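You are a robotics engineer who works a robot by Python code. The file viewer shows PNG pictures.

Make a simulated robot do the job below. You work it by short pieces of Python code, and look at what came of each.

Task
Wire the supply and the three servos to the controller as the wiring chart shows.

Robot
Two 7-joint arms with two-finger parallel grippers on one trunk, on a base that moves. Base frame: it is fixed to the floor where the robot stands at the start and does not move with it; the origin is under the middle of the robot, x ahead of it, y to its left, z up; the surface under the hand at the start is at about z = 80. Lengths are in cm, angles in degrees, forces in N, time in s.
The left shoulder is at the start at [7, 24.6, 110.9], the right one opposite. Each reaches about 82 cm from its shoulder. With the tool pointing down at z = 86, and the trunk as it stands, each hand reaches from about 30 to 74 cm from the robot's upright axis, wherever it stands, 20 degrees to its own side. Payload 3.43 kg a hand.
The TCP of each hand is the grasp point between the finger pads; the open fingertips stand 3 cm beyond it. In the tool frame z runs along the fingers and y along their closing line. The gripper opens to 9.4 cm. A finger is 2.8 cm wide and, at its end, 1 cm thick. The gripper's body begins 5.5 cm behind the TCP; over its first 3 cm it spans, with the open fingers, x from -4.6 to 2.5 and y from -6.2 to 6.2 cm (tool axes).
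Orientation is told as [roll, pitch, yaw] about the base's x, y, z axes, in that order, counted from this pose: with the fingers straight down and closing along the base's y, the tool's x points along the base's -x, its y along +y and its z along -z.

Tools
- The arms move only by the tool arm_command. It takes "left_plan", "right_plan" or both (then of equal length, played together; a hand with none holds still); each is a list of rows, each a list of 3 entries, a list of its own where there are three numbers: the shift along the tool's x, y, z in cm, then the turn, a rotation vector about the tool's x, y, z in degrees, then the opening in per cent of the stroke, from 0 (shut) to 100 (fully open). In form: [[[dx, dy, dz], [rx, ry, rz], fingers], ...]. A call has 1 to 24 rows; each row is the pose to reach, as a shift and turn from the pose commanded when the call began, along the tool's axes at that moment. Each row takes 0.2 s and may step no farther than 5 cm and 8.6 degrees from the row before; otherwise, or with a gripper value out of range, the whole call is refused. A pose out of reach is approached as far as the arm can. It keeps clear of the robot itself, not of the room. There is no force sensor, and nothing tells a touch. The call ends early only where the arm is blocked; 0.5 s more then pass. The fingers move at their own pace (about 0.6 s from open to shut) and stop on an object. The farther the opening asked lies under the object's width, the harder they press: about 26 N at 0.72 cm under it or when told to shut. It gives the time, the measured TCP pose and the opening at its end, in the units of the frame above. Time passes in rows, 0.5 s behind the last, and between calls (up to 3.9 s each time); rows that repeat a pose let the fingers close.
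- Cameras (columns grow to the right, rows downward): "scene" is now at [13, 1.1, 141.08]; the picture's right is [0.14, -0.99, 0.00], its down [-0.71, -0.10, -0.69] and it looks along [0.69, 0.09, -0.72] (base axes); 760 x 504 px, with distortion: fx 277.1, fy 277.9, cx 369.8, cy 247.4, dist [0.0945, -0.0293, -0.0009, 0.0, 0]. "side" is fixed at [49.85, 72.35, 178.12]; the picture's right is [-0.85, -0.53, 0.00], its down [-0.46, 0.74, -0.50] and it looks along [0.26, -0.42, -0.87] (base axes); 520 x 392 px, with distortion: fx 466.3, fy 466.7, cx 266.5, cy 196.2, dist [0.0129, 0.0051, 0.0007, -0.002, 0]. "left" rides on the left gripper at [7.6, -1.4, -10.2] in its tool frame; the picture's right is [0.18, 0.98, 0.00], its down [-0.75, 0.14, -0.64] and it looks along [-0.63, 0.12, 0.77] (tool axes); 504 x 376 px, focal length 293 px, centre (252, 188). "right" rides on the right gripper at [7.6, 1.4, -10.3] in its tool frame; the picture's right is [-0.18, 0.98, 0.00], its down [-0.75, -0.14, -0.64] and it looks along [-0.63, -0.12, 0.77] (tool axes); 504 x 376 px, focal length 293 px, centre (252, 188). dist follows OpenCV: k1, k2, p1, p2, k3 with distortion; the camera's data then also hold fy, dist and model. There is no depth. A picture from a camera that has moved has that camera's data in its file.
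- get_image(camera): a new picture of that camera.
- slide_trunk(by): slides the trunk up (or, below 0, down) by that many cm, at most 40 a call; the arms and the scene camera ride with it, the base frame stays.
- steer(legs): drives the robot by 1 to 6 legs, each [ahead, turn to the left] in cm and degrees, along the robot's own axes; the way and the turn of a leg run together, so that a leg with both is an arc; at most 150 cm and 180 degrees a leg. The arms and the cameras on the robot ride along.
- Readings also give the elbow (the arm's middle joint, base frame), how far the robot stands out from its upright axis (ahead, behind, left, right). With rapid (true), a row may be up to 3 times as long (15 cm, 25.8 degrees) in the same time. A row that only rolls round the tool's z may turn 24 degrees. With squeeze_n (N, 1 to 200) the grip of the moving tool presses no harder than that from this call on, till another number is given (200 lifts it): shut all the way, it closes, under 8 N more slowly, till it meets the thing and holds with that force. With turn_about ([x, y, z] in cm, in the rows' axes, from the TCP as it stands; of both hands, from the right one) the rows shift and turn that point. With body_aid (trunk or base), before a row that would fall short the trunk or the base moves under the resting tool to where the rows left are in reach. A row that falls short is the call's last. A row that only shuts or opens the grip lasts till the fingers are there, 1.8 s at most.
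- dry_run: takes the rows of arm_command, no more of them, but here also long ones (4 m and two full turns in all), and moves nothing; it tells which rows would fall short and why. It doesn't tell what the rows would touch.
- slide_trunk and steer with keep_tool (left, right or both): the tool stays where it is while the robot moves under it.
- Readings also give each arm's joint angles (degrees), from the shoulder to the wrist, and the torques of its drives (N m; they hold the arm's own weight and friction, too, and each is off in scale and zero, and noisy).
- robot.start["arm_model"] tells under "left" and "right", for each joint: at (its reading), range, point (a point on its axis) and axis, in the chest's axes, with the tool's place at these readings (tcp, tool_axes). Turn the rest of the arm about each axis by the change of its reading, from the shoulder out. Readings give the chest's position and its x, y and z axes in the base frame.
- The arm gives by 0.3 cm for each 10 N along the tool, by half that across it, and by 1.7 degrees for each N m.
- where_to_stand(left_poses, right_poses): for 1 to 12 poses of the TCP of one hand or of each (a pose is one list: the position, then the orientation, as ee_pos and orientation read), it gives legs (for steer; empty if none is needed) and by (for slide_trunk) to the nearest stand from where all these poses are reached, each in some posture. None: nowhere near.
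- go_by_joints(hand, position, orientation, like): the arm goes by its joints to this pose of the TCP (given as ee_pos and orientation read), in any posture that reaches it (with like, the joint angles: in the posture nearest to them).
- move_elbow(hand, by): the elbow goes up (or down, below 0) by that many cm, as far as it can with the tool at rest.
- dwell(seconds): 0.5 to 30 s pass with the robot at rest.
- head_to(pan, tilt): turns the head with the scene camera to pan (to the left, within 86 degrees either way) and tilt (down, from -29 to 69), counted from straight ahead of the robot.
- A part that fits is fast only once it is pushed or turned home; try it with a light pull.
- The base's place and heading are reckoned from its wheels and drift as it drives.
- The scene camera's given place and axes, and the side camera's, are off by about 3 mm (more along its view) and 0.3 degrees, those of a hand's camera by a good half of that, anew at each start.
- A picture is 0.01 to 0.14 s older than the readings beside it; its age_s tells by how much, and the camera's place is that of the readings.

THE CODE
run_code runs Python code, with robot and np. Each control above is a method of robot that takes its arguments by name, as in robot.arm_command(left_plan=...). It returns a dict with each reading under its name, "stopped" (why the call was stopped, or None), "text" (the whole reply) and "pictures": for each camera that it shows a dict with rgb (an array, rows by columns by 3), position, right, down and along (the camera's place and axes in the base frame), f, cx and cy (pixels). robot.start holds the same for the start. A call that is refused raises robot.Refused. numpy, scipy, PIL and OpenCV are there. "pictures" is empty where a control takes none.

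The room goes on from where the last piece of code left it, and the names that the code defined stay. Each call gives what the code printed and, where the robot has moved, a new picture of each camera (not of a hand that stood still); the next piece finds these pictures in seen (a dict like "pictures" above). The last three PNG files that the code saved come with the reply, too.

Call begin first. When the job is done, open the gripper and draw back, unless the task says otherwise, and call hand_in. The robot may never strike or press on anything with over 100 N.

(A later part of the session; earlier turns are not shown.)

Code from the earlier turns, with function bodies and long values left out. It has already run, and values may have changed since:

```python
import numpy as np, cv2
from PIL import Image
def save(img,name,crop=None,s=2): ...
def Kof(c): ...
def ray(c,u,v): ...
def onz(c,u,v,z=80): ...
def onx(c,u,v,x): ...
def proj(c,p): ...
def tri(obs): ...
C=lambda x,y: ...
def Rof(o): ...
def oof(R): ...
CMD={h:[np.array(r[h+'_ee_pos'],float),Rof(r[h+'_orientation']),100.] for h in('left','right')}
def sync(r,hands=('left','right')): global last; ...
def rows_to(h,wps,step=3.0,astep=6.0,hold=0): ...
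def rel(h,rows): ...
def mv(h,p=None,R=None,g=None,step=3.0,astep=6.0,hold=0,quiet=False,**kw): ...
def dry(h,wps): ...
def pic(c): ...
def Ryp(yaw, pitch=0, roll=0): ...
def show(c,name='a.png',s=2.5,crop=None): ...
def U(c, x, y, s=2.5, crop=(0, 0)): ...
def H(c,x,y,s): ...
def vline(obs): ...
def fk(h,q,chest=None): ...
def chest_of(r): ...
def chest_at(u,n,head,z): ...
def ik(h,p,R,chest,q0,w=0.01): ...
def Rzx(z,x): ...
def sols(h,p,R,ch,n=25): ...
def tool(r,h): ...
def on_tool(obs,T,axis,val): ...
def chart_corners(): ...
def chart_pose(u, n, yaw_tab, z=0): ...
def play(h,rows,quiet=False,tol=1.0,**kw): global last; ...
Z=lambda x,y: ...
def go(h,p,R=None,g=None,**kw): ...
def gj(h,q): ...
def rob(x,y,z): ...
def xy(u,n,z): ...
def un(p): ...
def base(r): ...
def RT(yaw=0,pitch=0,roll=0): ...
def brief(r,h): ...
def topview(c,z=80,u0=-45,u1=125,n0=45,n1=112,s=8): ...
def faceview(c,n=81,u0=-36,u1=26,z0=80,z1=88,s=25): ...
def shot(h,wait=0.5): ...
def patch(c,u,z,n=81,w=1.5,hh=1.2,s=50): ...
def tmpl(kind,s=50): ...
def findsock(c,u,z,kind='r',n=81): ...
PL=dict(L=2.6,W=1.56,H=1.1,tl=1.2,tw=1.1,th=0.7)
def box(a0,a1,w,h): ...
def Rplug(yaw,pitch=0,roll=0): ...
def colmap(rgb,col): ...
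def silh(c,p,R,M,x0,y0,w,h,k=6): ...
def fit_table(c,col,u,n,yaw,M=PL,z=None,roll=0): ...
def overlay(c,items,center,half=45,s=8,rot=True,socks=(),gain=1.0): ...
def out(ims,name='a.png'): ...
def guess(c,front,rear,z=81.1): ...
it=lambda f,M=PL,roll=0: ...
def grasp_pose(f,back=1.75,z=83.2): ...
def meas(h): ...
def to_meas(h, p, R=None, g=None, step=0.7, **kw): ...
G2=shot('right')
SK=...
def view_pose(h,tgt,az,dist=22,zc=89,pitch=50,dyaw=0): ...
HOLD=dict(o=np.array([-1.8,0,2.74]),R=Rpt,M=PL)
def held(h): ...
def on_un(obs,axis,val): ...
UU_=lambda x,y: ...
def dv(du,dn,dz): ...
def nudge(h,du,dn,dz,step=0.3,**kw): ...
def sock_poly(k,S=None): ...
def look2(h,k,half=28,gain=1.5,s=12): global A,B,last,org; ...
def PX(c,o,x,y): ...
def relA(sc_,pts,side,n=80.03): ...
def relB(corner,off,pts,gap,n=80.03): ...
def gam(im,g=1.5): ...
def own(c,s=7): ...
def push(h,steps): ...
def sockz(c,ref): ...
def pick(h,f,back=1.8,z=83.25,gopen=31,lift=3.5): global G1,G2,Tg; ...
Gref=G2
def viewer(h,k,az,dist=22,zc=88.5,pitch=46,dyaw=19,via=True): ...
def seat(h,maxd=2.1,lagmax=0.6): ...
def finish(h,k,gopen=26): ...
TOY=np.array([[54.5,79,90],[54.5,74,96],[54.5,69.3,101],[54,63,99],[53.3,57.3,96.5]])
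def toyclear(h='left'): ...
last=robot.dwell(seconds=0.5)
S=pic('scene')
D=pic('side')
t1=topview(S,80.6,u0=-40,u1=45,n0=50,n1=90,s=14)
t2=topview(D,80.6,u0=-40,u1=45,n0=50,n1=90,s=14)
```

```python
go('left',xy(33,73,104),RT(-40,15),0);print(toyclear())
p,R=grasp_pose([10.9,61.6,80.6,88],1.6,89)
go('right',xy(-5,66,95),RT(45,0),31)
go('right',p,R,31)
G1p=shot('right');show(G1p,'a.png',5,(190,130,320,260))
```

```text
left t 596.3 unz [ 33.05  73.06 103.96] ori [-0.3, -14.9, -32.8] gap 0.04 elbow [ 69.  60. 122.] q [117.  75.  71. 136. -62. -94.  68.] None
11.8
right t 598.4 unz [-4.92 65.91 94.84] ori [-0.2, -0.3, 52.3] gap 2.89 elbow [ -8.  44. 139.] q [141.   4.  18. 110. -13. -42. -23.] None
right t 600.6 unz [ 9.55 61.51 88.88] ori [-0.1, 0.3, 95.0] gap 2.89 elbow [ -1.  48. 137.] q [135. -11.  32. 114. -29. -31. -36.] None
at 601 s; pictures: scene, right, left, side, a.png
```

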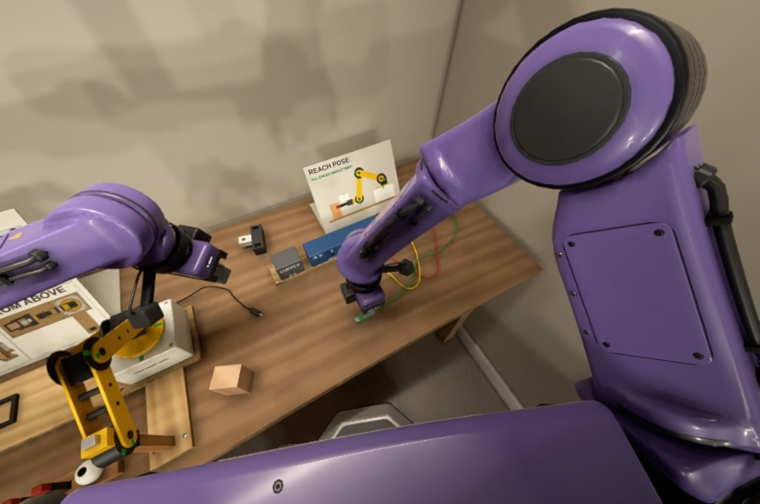

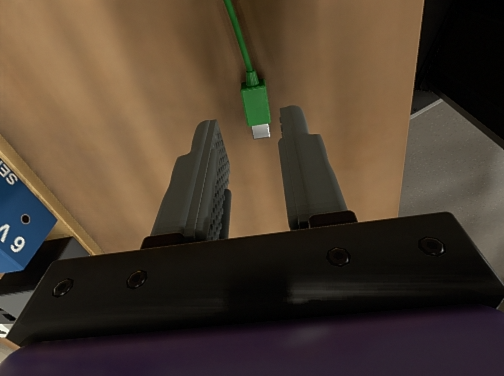

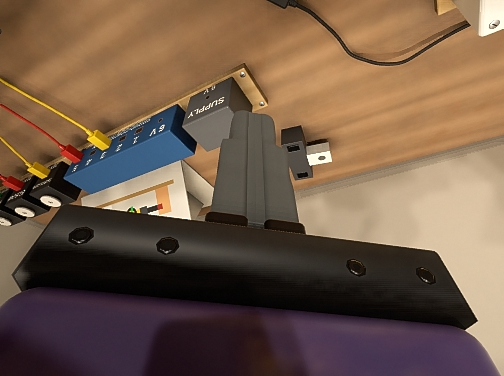

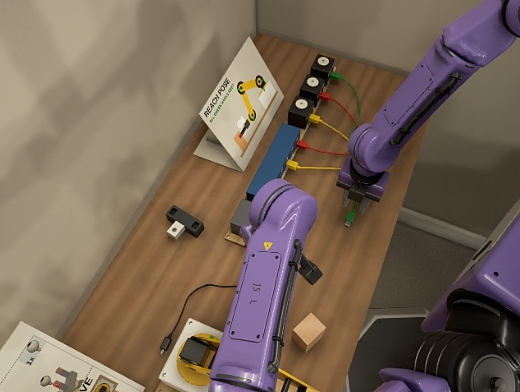

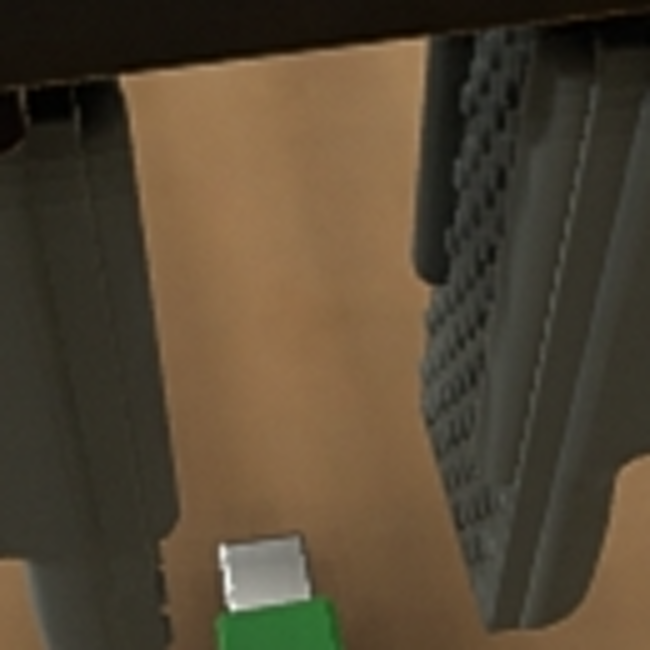

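```python
cr=(210,220,290,320);show(G1p,'a.png',9,cr)
```

```text
at 601 s; pictures: a.png
```

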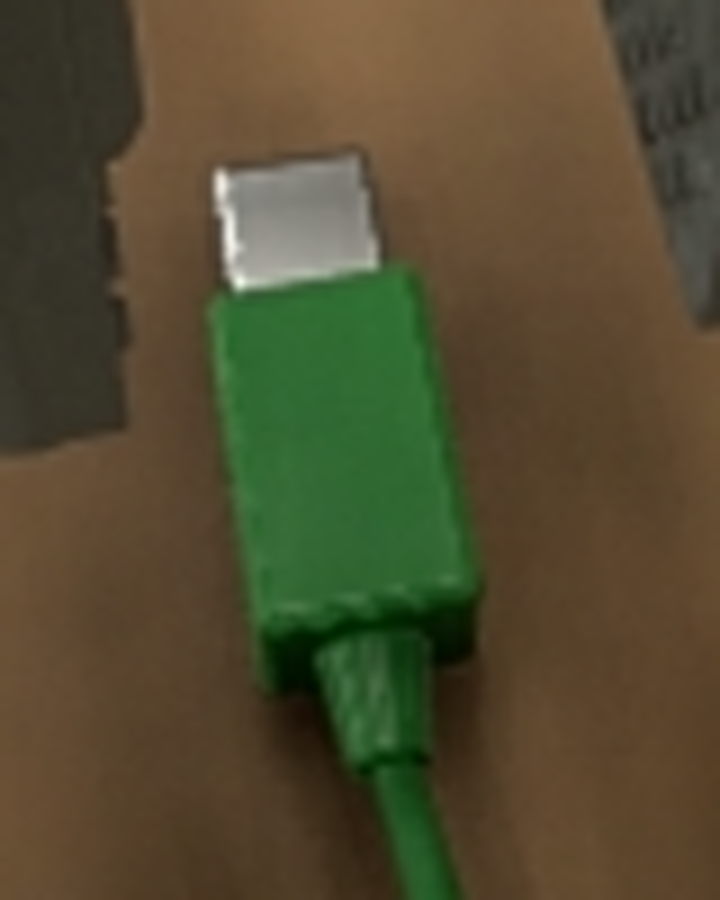

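```python
g=guess(G1p,U(G1p,313,280,9,cr),U(G1p,368,606,9,cr),81.15);print(g)
print(un(onz(*U(G1p,313,280,9,cr),81.15)),un(onz(*U(G1p,368,606,9,cr),81.15)))
f=[g[0],g[1],80.58,g[2]]
HOLD['M']=PL
pick('right',f,back=1.75)
out([own(G2),own(Gref)] if isinstance(Gref,dict) and 'rgb' in Gref else [own(G2)])
```

```text
(np.float64(11.29496903104717), np.float64(61.403911099281196), np.float64(86.42521158081307))
[11.29 61.4  81.15] [ 8.79 61.25 81.15]
right t 602.3 unz [ 9.6  61.27 85.63] ori [-0.1, 0.3, 93.8] gap 2.89 elbow [  1.  49. 135.] q [131. -15.  30. 112. -30. -26. -35.] None
right t 603.2 unz [ 9.69 61.27 83.84] ori [-0.2, -0.1, 93.8] gap 2.89 elbow [  1.  50. 133.] q [128. -16.  28. 111. -32. -23. -35.] None
right t 604.1 unz [ 9.57 61.45 83.36] ori [-0.2, -0.1, 93.8] gap 2.89 elbow [  1.  50. 133.] q [127. -17.  27. 110. -32. -23. -35.] None
right t 605.2 unz [ 9.58 61.47 83.34] ori [-0.2, -0.1, 93.8] gap 1.49 elbow [  1.  50. 133.] q [127. -17.  27. 110. -32. -23. -35.] None
right t 606.6 unz [ 9.44 61.23 87.02] ori [-0.2, -0.1, 93.8] gap 1.49 elbow [  0.  49. 136.] q [133. -13.  30. 114. -30. -27. -35.] None
plug in tool [-1.7   0.18  2.76]
at 607 s; pictures: scene, right, side, a.png
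```

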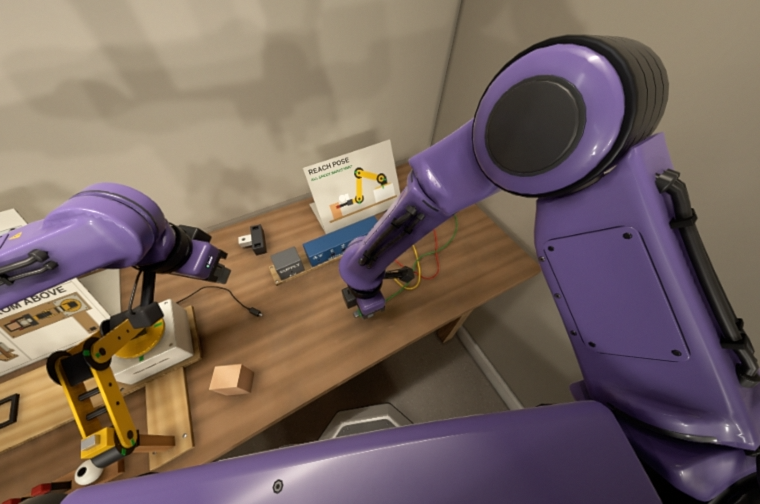

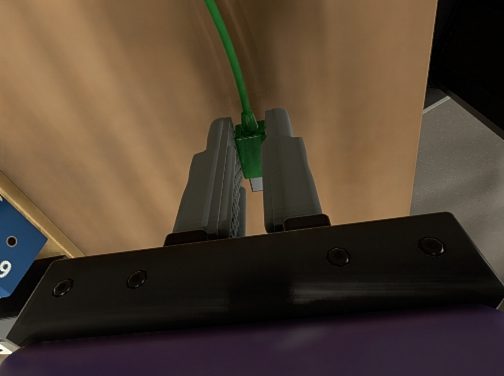

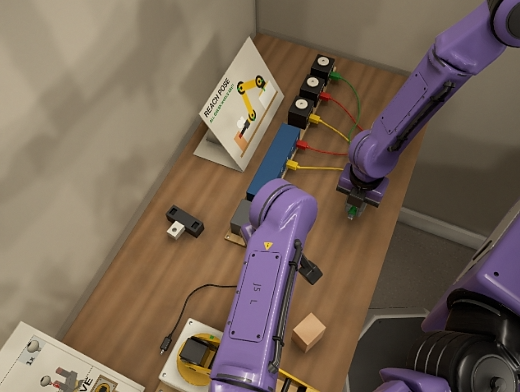

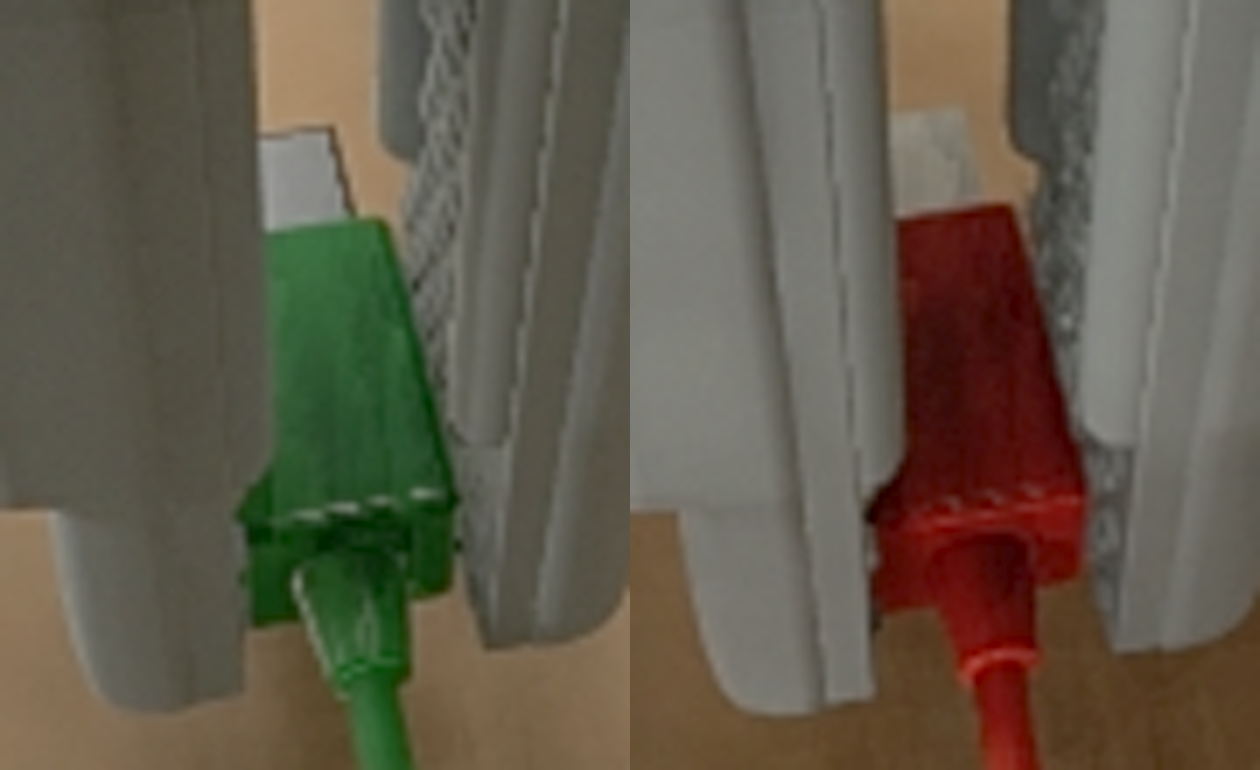

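```python
go('right',xy(7,66,88),RT(45,0),step=1.5,astep=4)
go('right',xy(6.6,72.5,87),RT(0,0),step=1.5,astep=4)
for az,dist,zc,pitch,dy in[(-66,22,88.5,46,-19),(-60,22,88.5,46,-19)]:
    p,R=view_pose('left',[SK['2'][0],79],az,dist,zc,pitch,dy)
    rows=rows_to('left',[(p+dv(4,-2,7),R,0),(p,R,0)],3,6)[-24:]
    d=robot.dry_run(left_plan=rel('left',rows))
    print(az,dist,zc,pitch,dy,un(p),len(rows),d['text'][:600])
print(TOY)
```

```text
right t 609.6 unz [ 7.07 66.04 87.86] ori [0.0, -0.1, 52.2] gap 1.49 elbow [  0.  49. 135.] q [132. -15.  25. 105. -11. -32. -12.] None
right t 612.5 unz [ 6.77 72.46 86.86] ori [0.0, 0.1, 7.0] gap 1.5 elbow [ -1.  52. 131.] q [122. -14.  24.  87. -10. -43.  34.] None
-66 22 88.5 46 -19 [14.35 72.55 86.88] 13 every row is in reach
-60 22 88.5 46 -19 [13.63 71.78 86.88] 12 every row is in reach
[[ 54.5  79.   90. ]
 [ 54.5  74.   96. ]
 [ 54.5  69.3 101. ]
 [ 54.   63.   99. ]
 [ 53.3  57.3  96.5]]
at 612 s; pictures: scene, right, side
```

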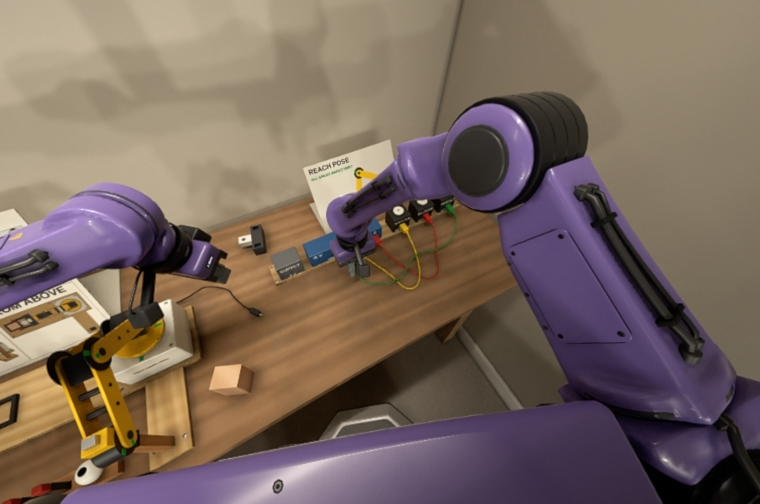

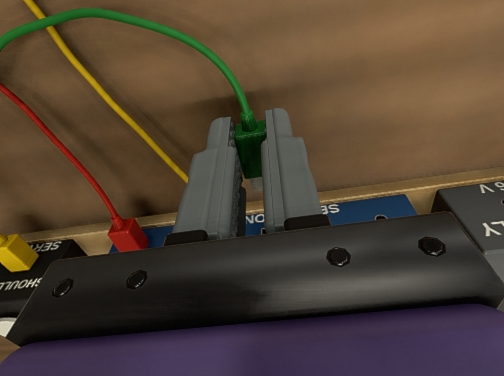

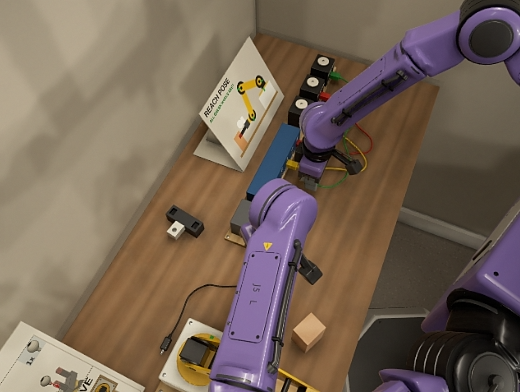

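```python
go('right',xy(6.6,75.0,86.6),RT(0,0),step=1.0)
p,R=view_pose('left',[SK['2'][0],79],-66,23,88.5,46,-19)
go('left',p+dv(6,-1,10),R,0);print(toyclear())
go('left',p+dv(2,0,4),R,0,step=1.5);print(toyclear())
if toyclear()>6:
    go('left',p,R,0,step=1.5);print(toyclear())
    to_meas('right',xy(6.6,75.9,86.1),RT(0,0),step=0.5)
    look2('right','2',half=28)
```

```text
right t 613.5 unz [ 6.69 74.89 86.54] ori [0.0, 0.1, 7.0] gap 1.5 elbow [ -2.  52. 129.] q [117. -13.  25.  80. -13. -48.  36.] None
left t 616.1 unz [21.21 71.07 96.89] ori [-0.2, -46.1, -77.4] gap 0.04 elbow [ 67.  62. 118.] q [ 94.  70.  70. 132. -87. -36.   4.] None
4.1
left t 617.5 unz [17.12 72.04 90.97] ori [-0.4, -45.9, -77.4] gap 0.04 elbow [ 62.  66. 116.] q [  88.   58.   68.  122. -101.  -29.   12.] None
1.5
at 618 s; pictures: scene, right, left, side
```

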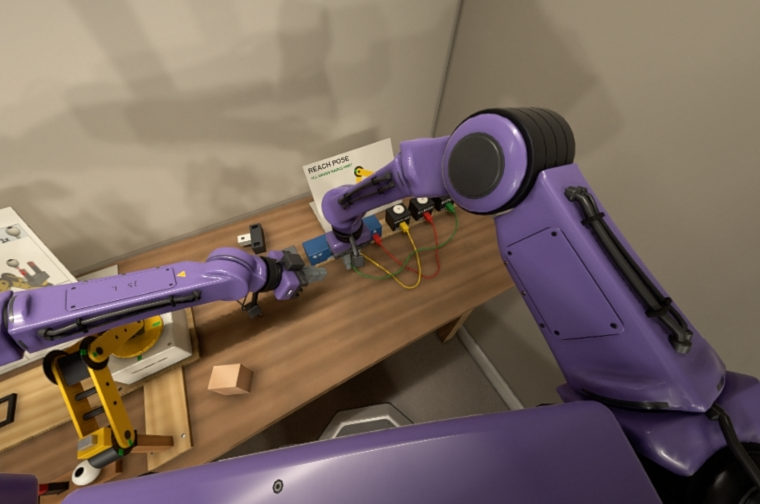

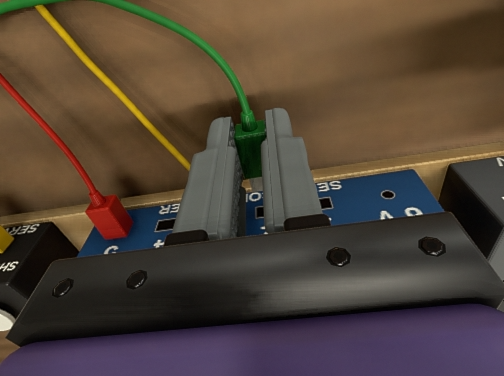

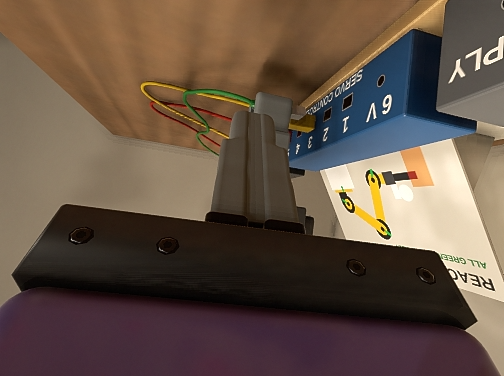

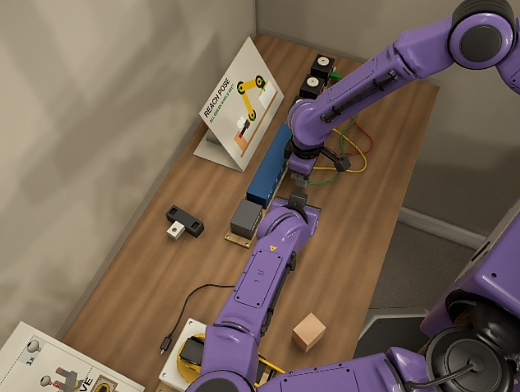

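```python
r=robot.move_elbow(hand='left',by=10);sync(r,['left']);brief(r,'left');print(r['text'][:200],toyclear(),r['chest position'])
```

```text
left t 619.0 unz [17.07 72.03 90.99] ori [-0.4, -45.9, -77.4] gap 0.04 elbow [ 57.  68. 126.] q [ 116.   43.   36.  122. -132.   -7.   48.] None
t: 619.0
left_ee_pos: [68.16, 25.1, 90.99]
left_orientation: [-0.4, -45.9, -77.4]
left_finger_gap: 0.04
left_joint angles: [116.2, 43.3, 35.6, 122.5, -132.5, -6.9, 48.1]
left_joint torques: [9.84, -1. 7.7 [22.62, 27.61, 117.96]
at 619 s; pictures: scene, side
```

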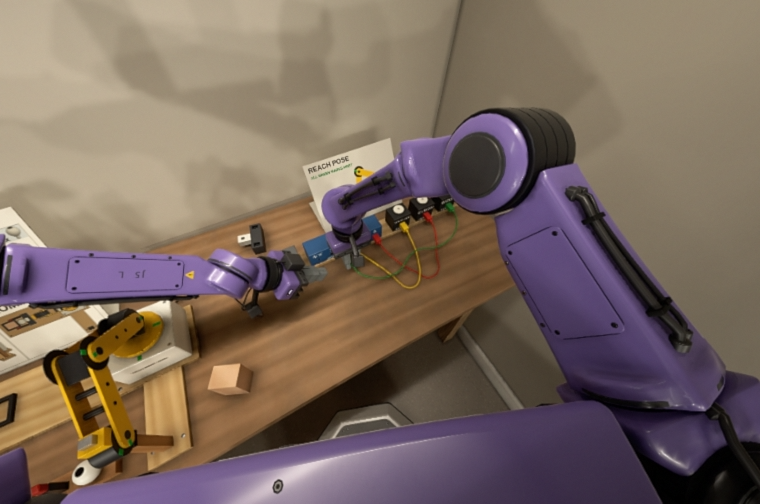

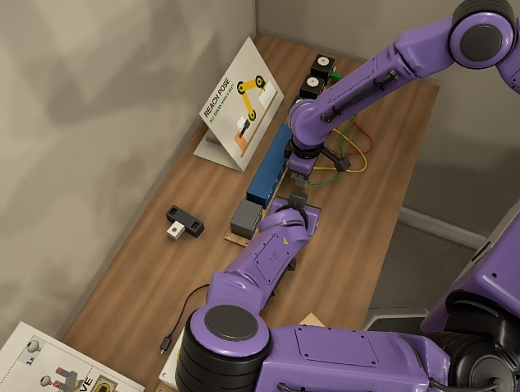

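```python
go('left',p+dv(1,0,2),R,0,step=1.0);print(toyclear())
if toyclear()>5:
    go('left',p,R,0,step=1.0);print(toyclear())
    to_meas('right',xy(6.6,76.1,86.1),RT(0,0),step=0.5)
    look2('right','2',half=28)
```

```text
left t 620.1 unz [16.31 72.05 88.82] ori [0.3, -46.2, -77.7] gap 0.04 elbow [ 56.  69. 123.] q [ 108.   44.   41.  120. -135.  -10.   48.] None
6.0
left t 621.1 unz [15.35 72.09 86.83] ori [0.3, -46.2, -77.8] gap 0.04 elbow [ 55.  69. 120.] q [ 102.   43.   45.  117. -137.  -11.   48.] None
4.8
right t 622.2 unz [ 6.56 76.28 86.05] ori [-0.1, 0.1, 7.2] gap 1.49 elbow [ -2.  53. 128.] q [115. -13.  26.  76. -13. -51.  36.] None
TCP [ 6.56 76.27 86.04] [-0.1, 0.1, 7.2] tip (model) [ 6.6  79.17 83.27] gap 1.49 tq [17.3, 3.42, 1.34, -5.69, -0.08, -0.03, 0.22]
at 623 s; pictures: scene, right, left, side, a.png
```

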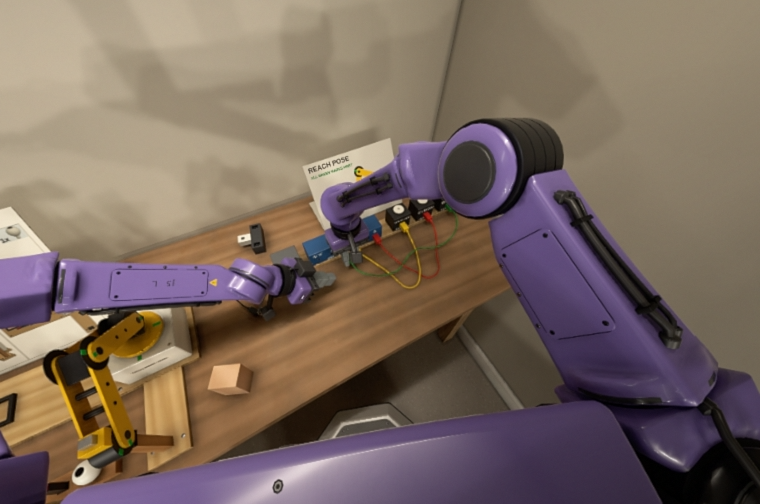

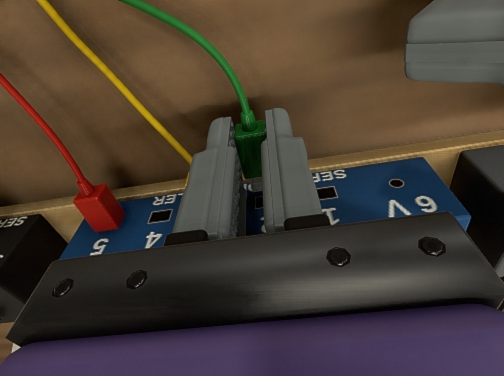

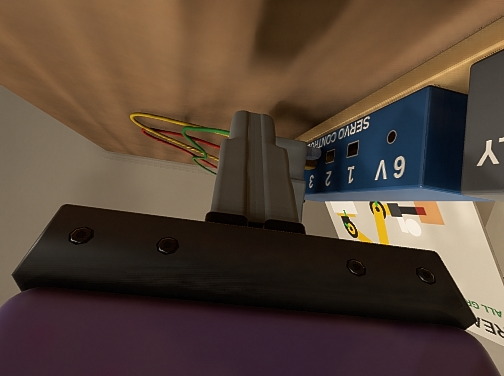

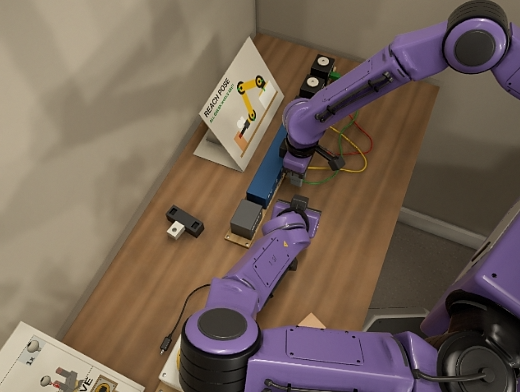

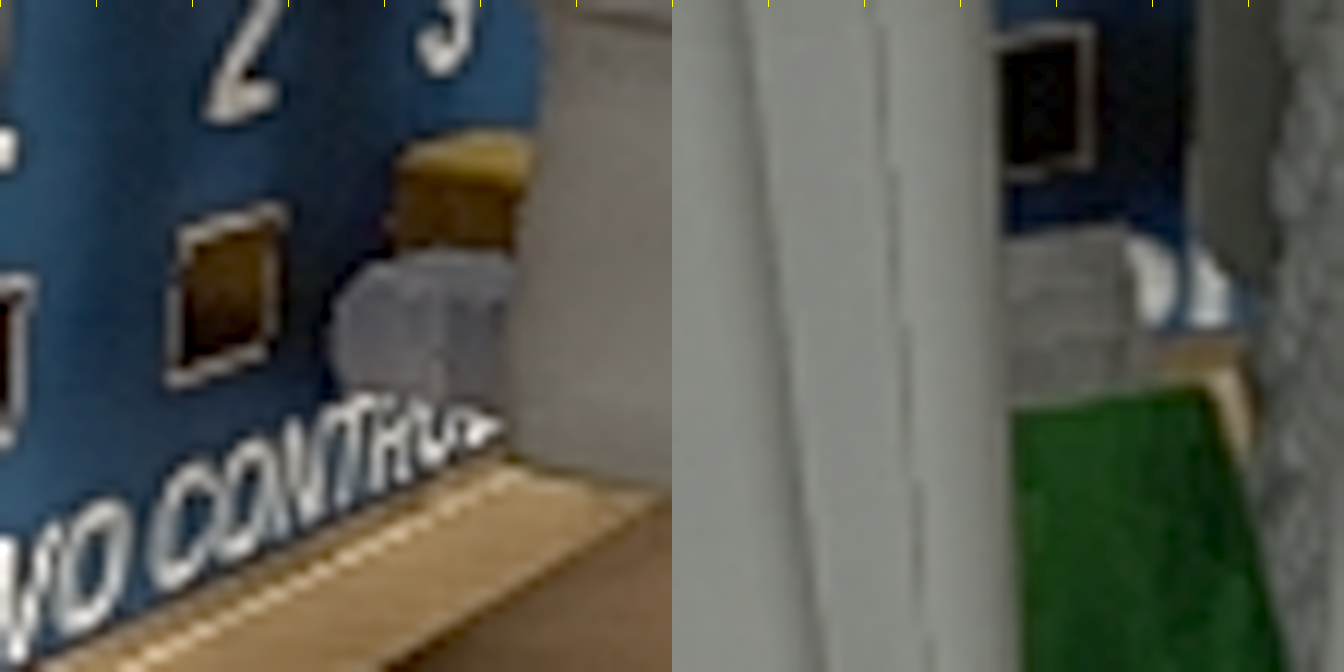

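```python
relA((226,294),[(334,340),(505,360)],0.59)
relB((1090,27),(-0.68,0.49),[((1125,227),0),((1203,390),1.2)],1.0)
```

```text
A (334, 340) [ 0.59 -1.07 -0.03]
A (505, 360) [ 0.59 -2.25  0.04]
socket by B [ 6.61 80.03 83.45]
B (1125, 227) [-0.66 -1.    0.17]
B (1203, 390) [-0.77 -2.2   0.41]
at 623 s; pictures: none, as the robot has not moved
```

```python
nudge('right',0.06,0.55,0.03,step=0.2)
look2('right','2',half=28)
```

```text
right t 623.6 unz [ 6.54 76.71 86.19] ori [0.1, 0.1, 7.1] gap 1.49 elbow [ -1.  53. 127.] q [115. -13.  26.  74. -12. -52.  36.] None
TCP [ 6.54 76.71 86.19] [0.0, 0.1, 7.2] tip (model) [ 6.59 79.61 83.42] gap 1.49 tq [18.64, 4.4, 1.3, -5.67, -0.03, 0.05, 0.23]
at 624 s; pictures: scene, right, side, a.png
```

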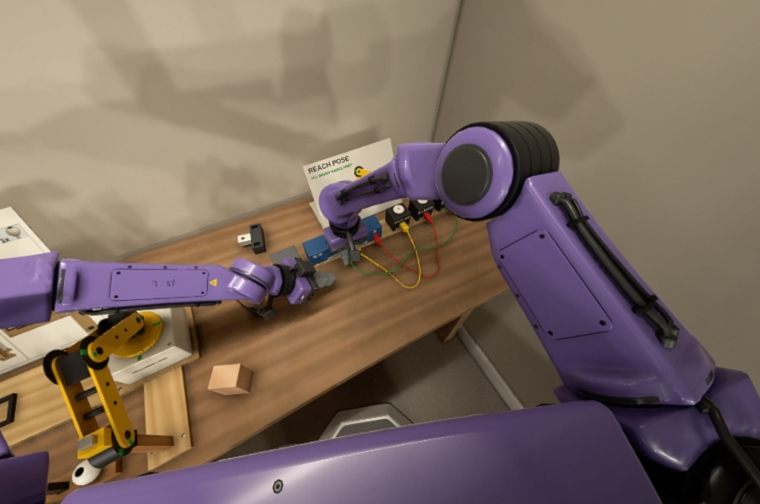

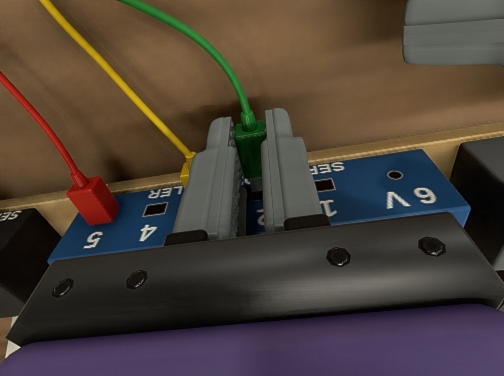

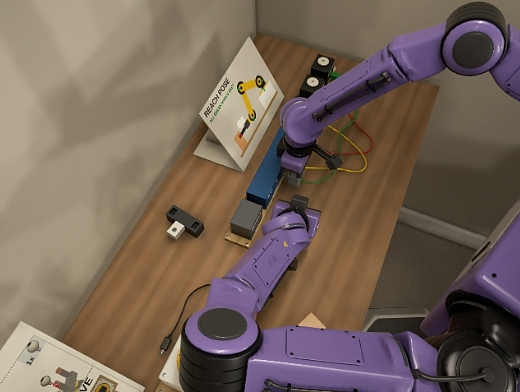

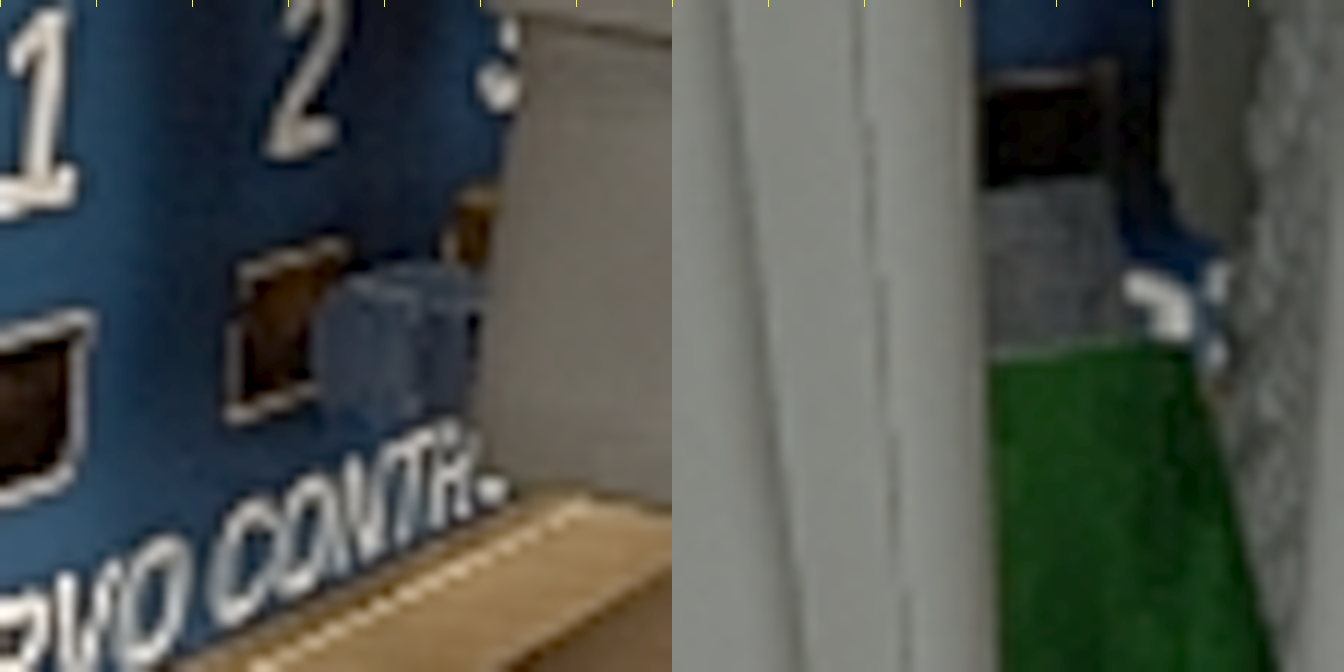

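```python
relA((287,330),[(317,358)],0.59)
relB((1113,64),(-0.68,0.49),[((1108,177),0),((1188,340),1.2)],0.5)
nudge('right',0.0,0.0,-0.05,step=0.2)
push('right',[0.5,0.4])
look2('right','2',half=28)
```

```text
A (317, 358) [ 0.59 -0.52 -0.01]
socket by B [ 6.58 80.03 83.79]
B (1108, 177) [-0.56 -0.5   0.28]
B (1188, 340) [-0.68 -1.7   0.55]
right t 624.3 unz [ 6.53 76.71 86.2 ] ori [0.0, 0.1, 7.2] gap 1.49 elbow [ -1.  53. 127.] q [115. -13.  26.  74. -12. -52.  36.] None
cmd [ 6.55 77.26 86.16] meas [ 6.62 77.3  86.03] [0.0, 0.2, 7.1] tq [18.64, 3.96, 1.31, -6.52, 0.02, 0.05, 0.21] 1.49
cmd [ 6.55 77.66 86.16] meas [ 6.67 77.52 86.01] [-0.1, 0.3, 7.1] tq [19.49, 3.03, 2.37, -7.6, 0.1, 0.41, 0.26] 1.49
TCP [ 6.67 77.53 86.01] [-0.1, 0.3, 7.1] tip (model) [ 6.71 80.42 83.23] gap 1.49 tq [19.39, 3.06, 3.12, -7.12, 0.02, 0.59, 0.2]
at 627 s; pictures: scene, right, side, a.png
```

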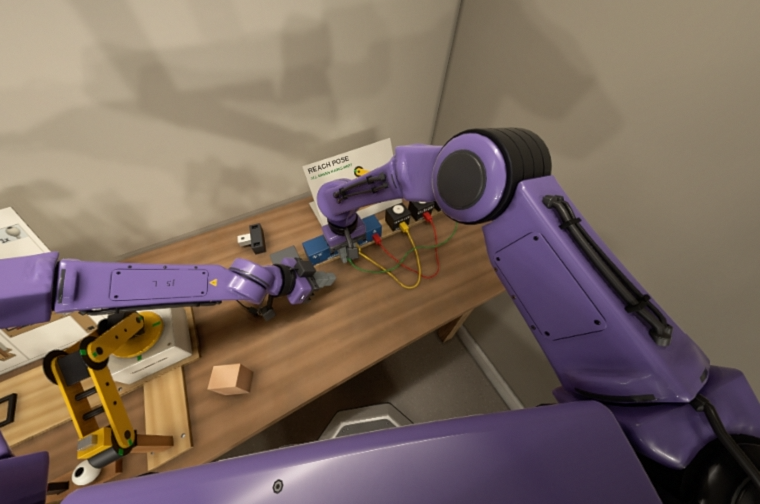

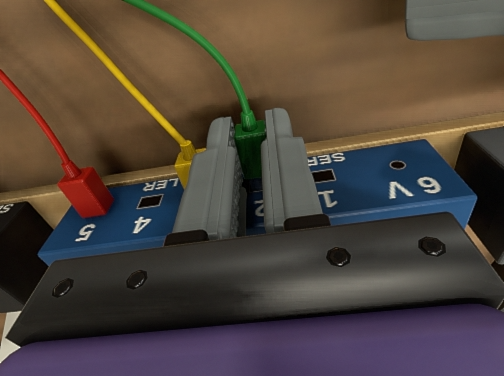

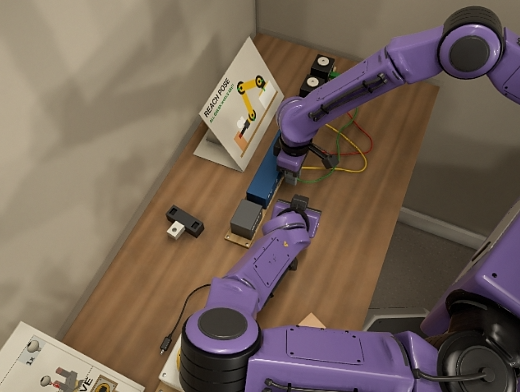

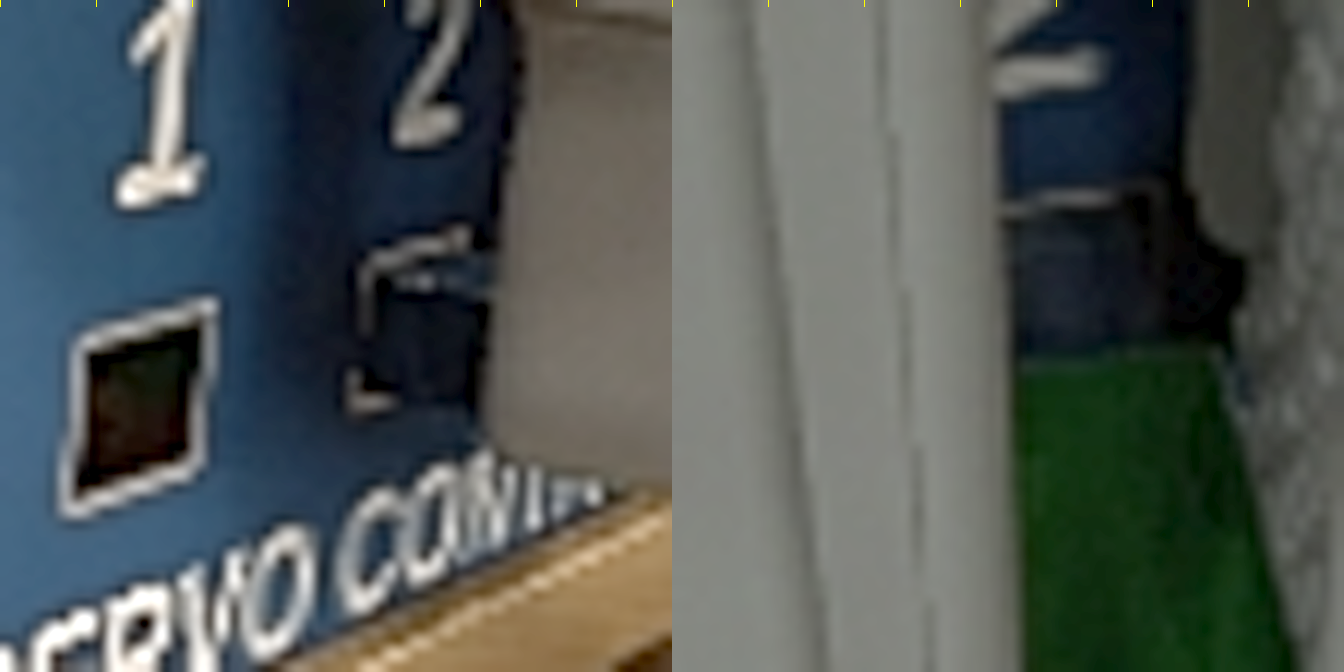

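```python
seat('right',lagmax=0.65)
look2('right','2',half=28);brief(last,'right')
```

```text
cmd [ 6.55 77.96 86.16] meas [ 6.61 77.76 86.05] [0.0, 0.2, 7.5] tq [20.16, 2.69, 2.17, -6.61, -0.12, 0.9, 0.29] 1.49
cmd [ 6.55 78.26 86.16] meas [ 6.56 77.91 85.93] [0.0, 0.3, 7.6] tq [20.73, 2.94, 2.86, -8.94, -0.19, 1.01, 0.15] 1.49
cmd [ 6.55 78.56 86.16] meas [ 6.56 78.07 85.95] [-0.1, 0.3, 7.6] tq [20.38, 3.16, 2.21, -9.02, -0.41, 1.64, 0.27] 1.49
cmd [ 6.55 78.86 86.16] meas [ 6.46 78.51 85.89] [0.0, 0.4, 7.7] tq [21.18, 4.98, 1.97, -9.45, -0.48, 1.41, 0.24] 1.49
cmd [ 6.55 79.16 86.16] meas [ 6.56 78.51 85.97] [0.0, 0.4, 7.5] tq [22.38, 4.28, 2.4, -10.82, -0.53, 1.75, 0.12] 1.49
TCP [ 6.56 78.51 85.97] [0.0, 0.5, 7.5] tip (model) [ 6.63 81.39 83.18] gap 1.49 tq [22.97, 4.34, 1.85, -11.21, -0.58, 1.86, 0.26]
right t 631.6 unz [ 6.56 78.51 85.97] ori [0.0, 0.5, 7.5] gap 1.49 elbow [ -2.  53. 125.] q [111. -14.  26.  66. -11. -57.  35.] None
at 632 s; pictures: scene, right, side, a.png
```

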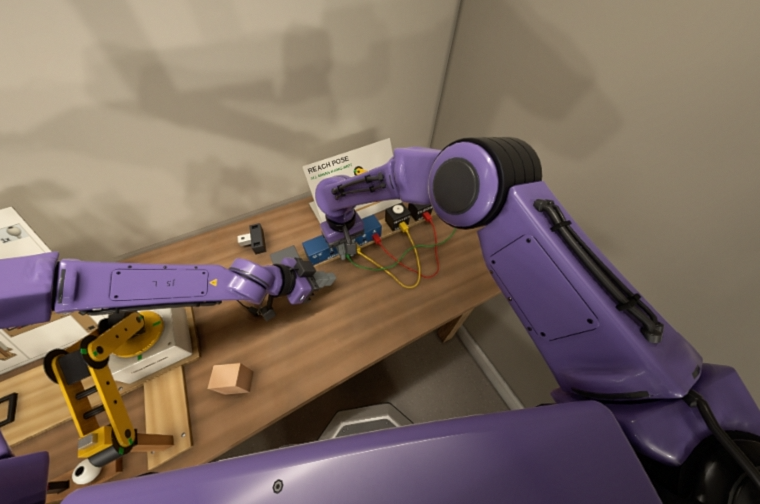

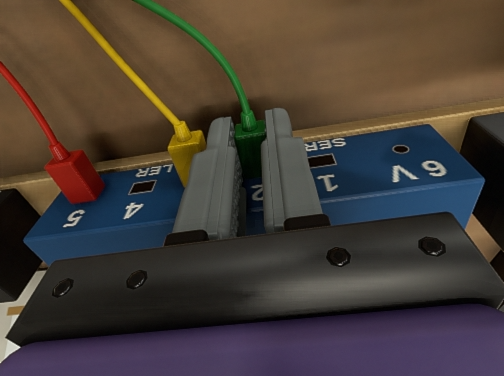

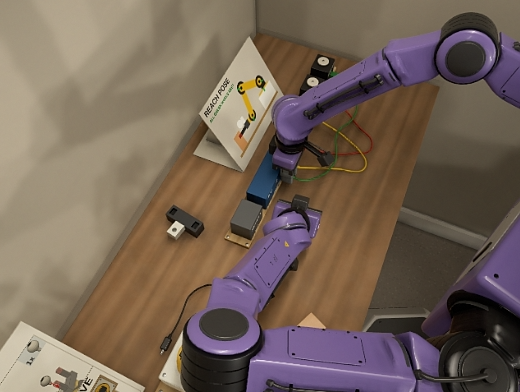

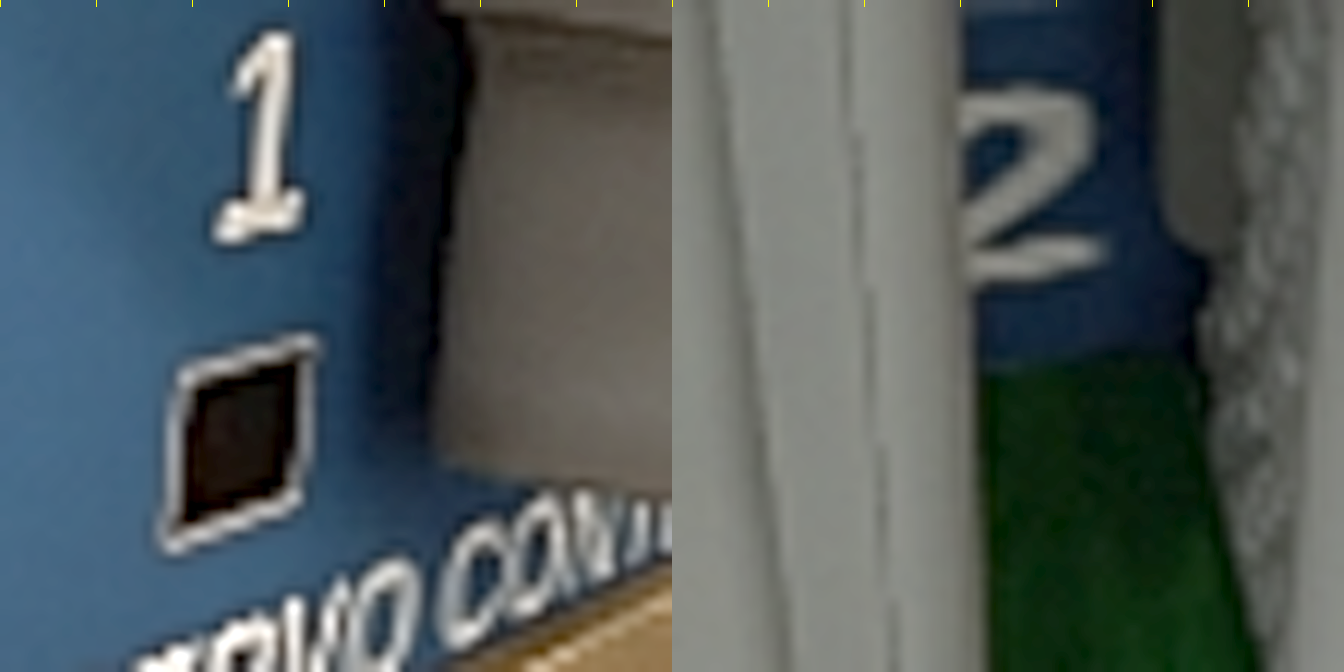

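```python
finish('right','2',gopen=23)
```

```text
cmd [ 6.55 78.19 86.16] meas [ 6.56 78.47 85.93] [-0.1, -0.4, 7.5] tq [18.89, 3.83, 2.13, -3.88, 0.31, -0.61, 0.23] 1.49
cmd [ 6.55 79.09 86.16] meas [ 6.56 78.51 85.96] [-0.1, 0.4, 7.5] tq [21.85, 3.35, 2.69, -10.61, -0.28, 1.76, 0.32] 1.49
cmd [ 6.55 78.44 86.16] meas [ 6.56 78.49 85.94] [-0.1, -0.3, 7.5] tq [19.27, 3.65, 2.86, -6.03, 0.05, 0.05, 0.17] 1.49
right t 639.7 unz [ 6.66 77.29 91.97] ori [-0.1, -0.3, 7.5] gap 2.18 elbow [ -2.  51. 131.] q [122. -12.  28.  76.  -8. -58.  36.] None
at 640 s; pictures: scene, right, side, a.png
```

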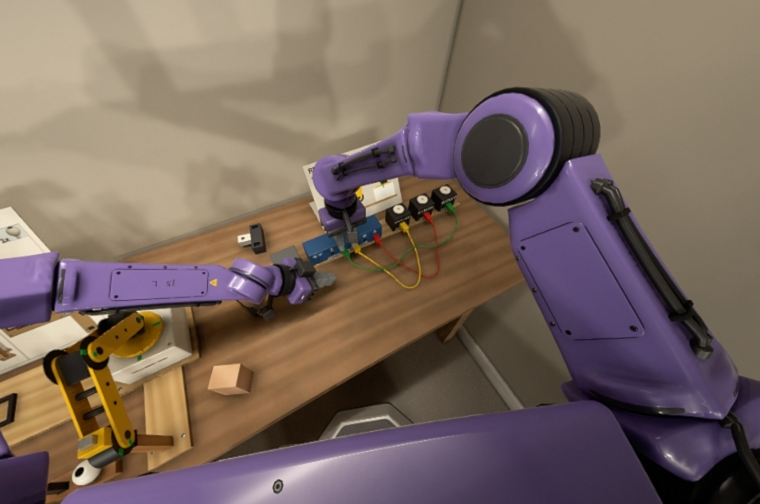

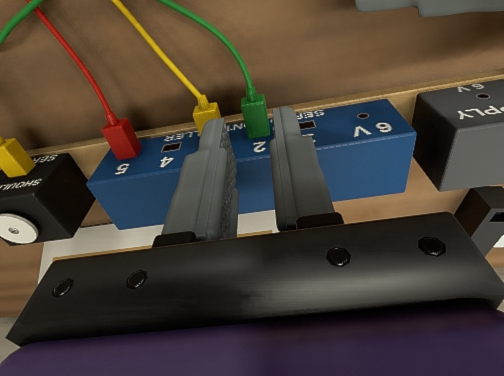

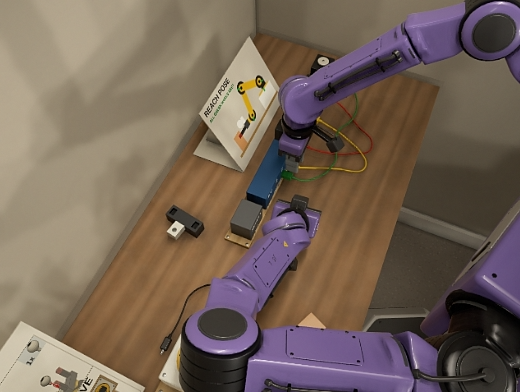

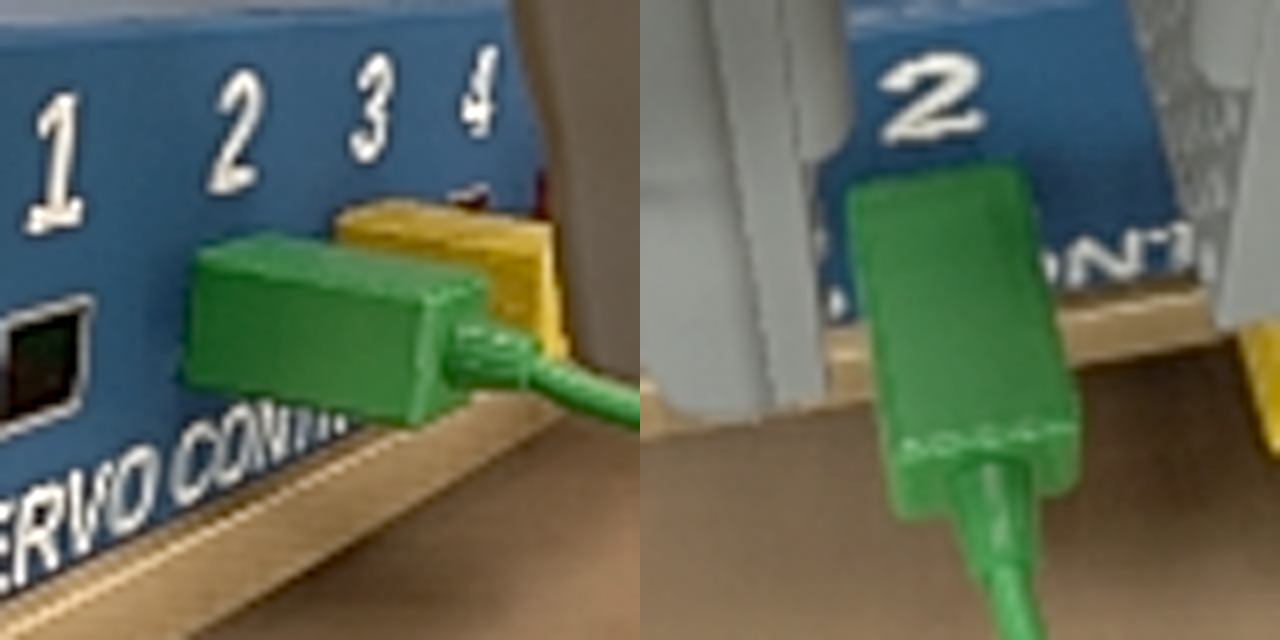

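```python
go('right',xy(0,70,98),RT(20,0),0)
go('left',CMD['left'][0]+dv(0,-1,8),None,0,step=1.5);print(toyclear())
r=robot.slide_trunk(by=6.5);sync(r);print(r['chest position'],toyclear())
go('right',xy(-8,68,100),RT(40,10),0)
rows=rows_to('left',[(xy(28,72,98),RT(-110,15),31),(xy(33,75,91),RT(-145,0),31)],3,6)
d=robot.dry_run(left_plan=rel('left',rows[-24:]));print(len(rows),d['text'])
S=pic('scene');D=pic('side')
t1=topview(S,80.6,u0=-5,u1=65,n0=52,n1=98,s=14);t2=topview(D,80.6,u0=-5,u1=65,n0=52,n1=98,s=14)
Image.fromarray(np.vstack([t1,t2])).save('a.png')
```

```text
right t 641.6 unz [ 0.04 70.   97.95] ori [0.0, -0.4, 27.4] gap 0.0 elbow [ -9.  45. 137.] q [138.   6.  30. 100. -18. -56.  18.] None
left t 643.5 unz [15.55 71.2  94.7 ] ori [0.2, -46.2, -77.6] gap 0.04 elbow [ 55.  67. 129.] q [ 124.   40.   35.  125. -128.   -7.   51.] None
11.4
[22.49, 27.65, 124.41] 16.5
right t 647.0 unz [ -8.12  67.89 100.28] ori [0.0, -10.0, 47.3] gap 0.0 elbow [-18.  41. 141.] q [134.  25.  24. 107. -36. -42. -10.] None
14 every row is in reach
at 647 s; pictures: scene, right, left, side, a.png
```

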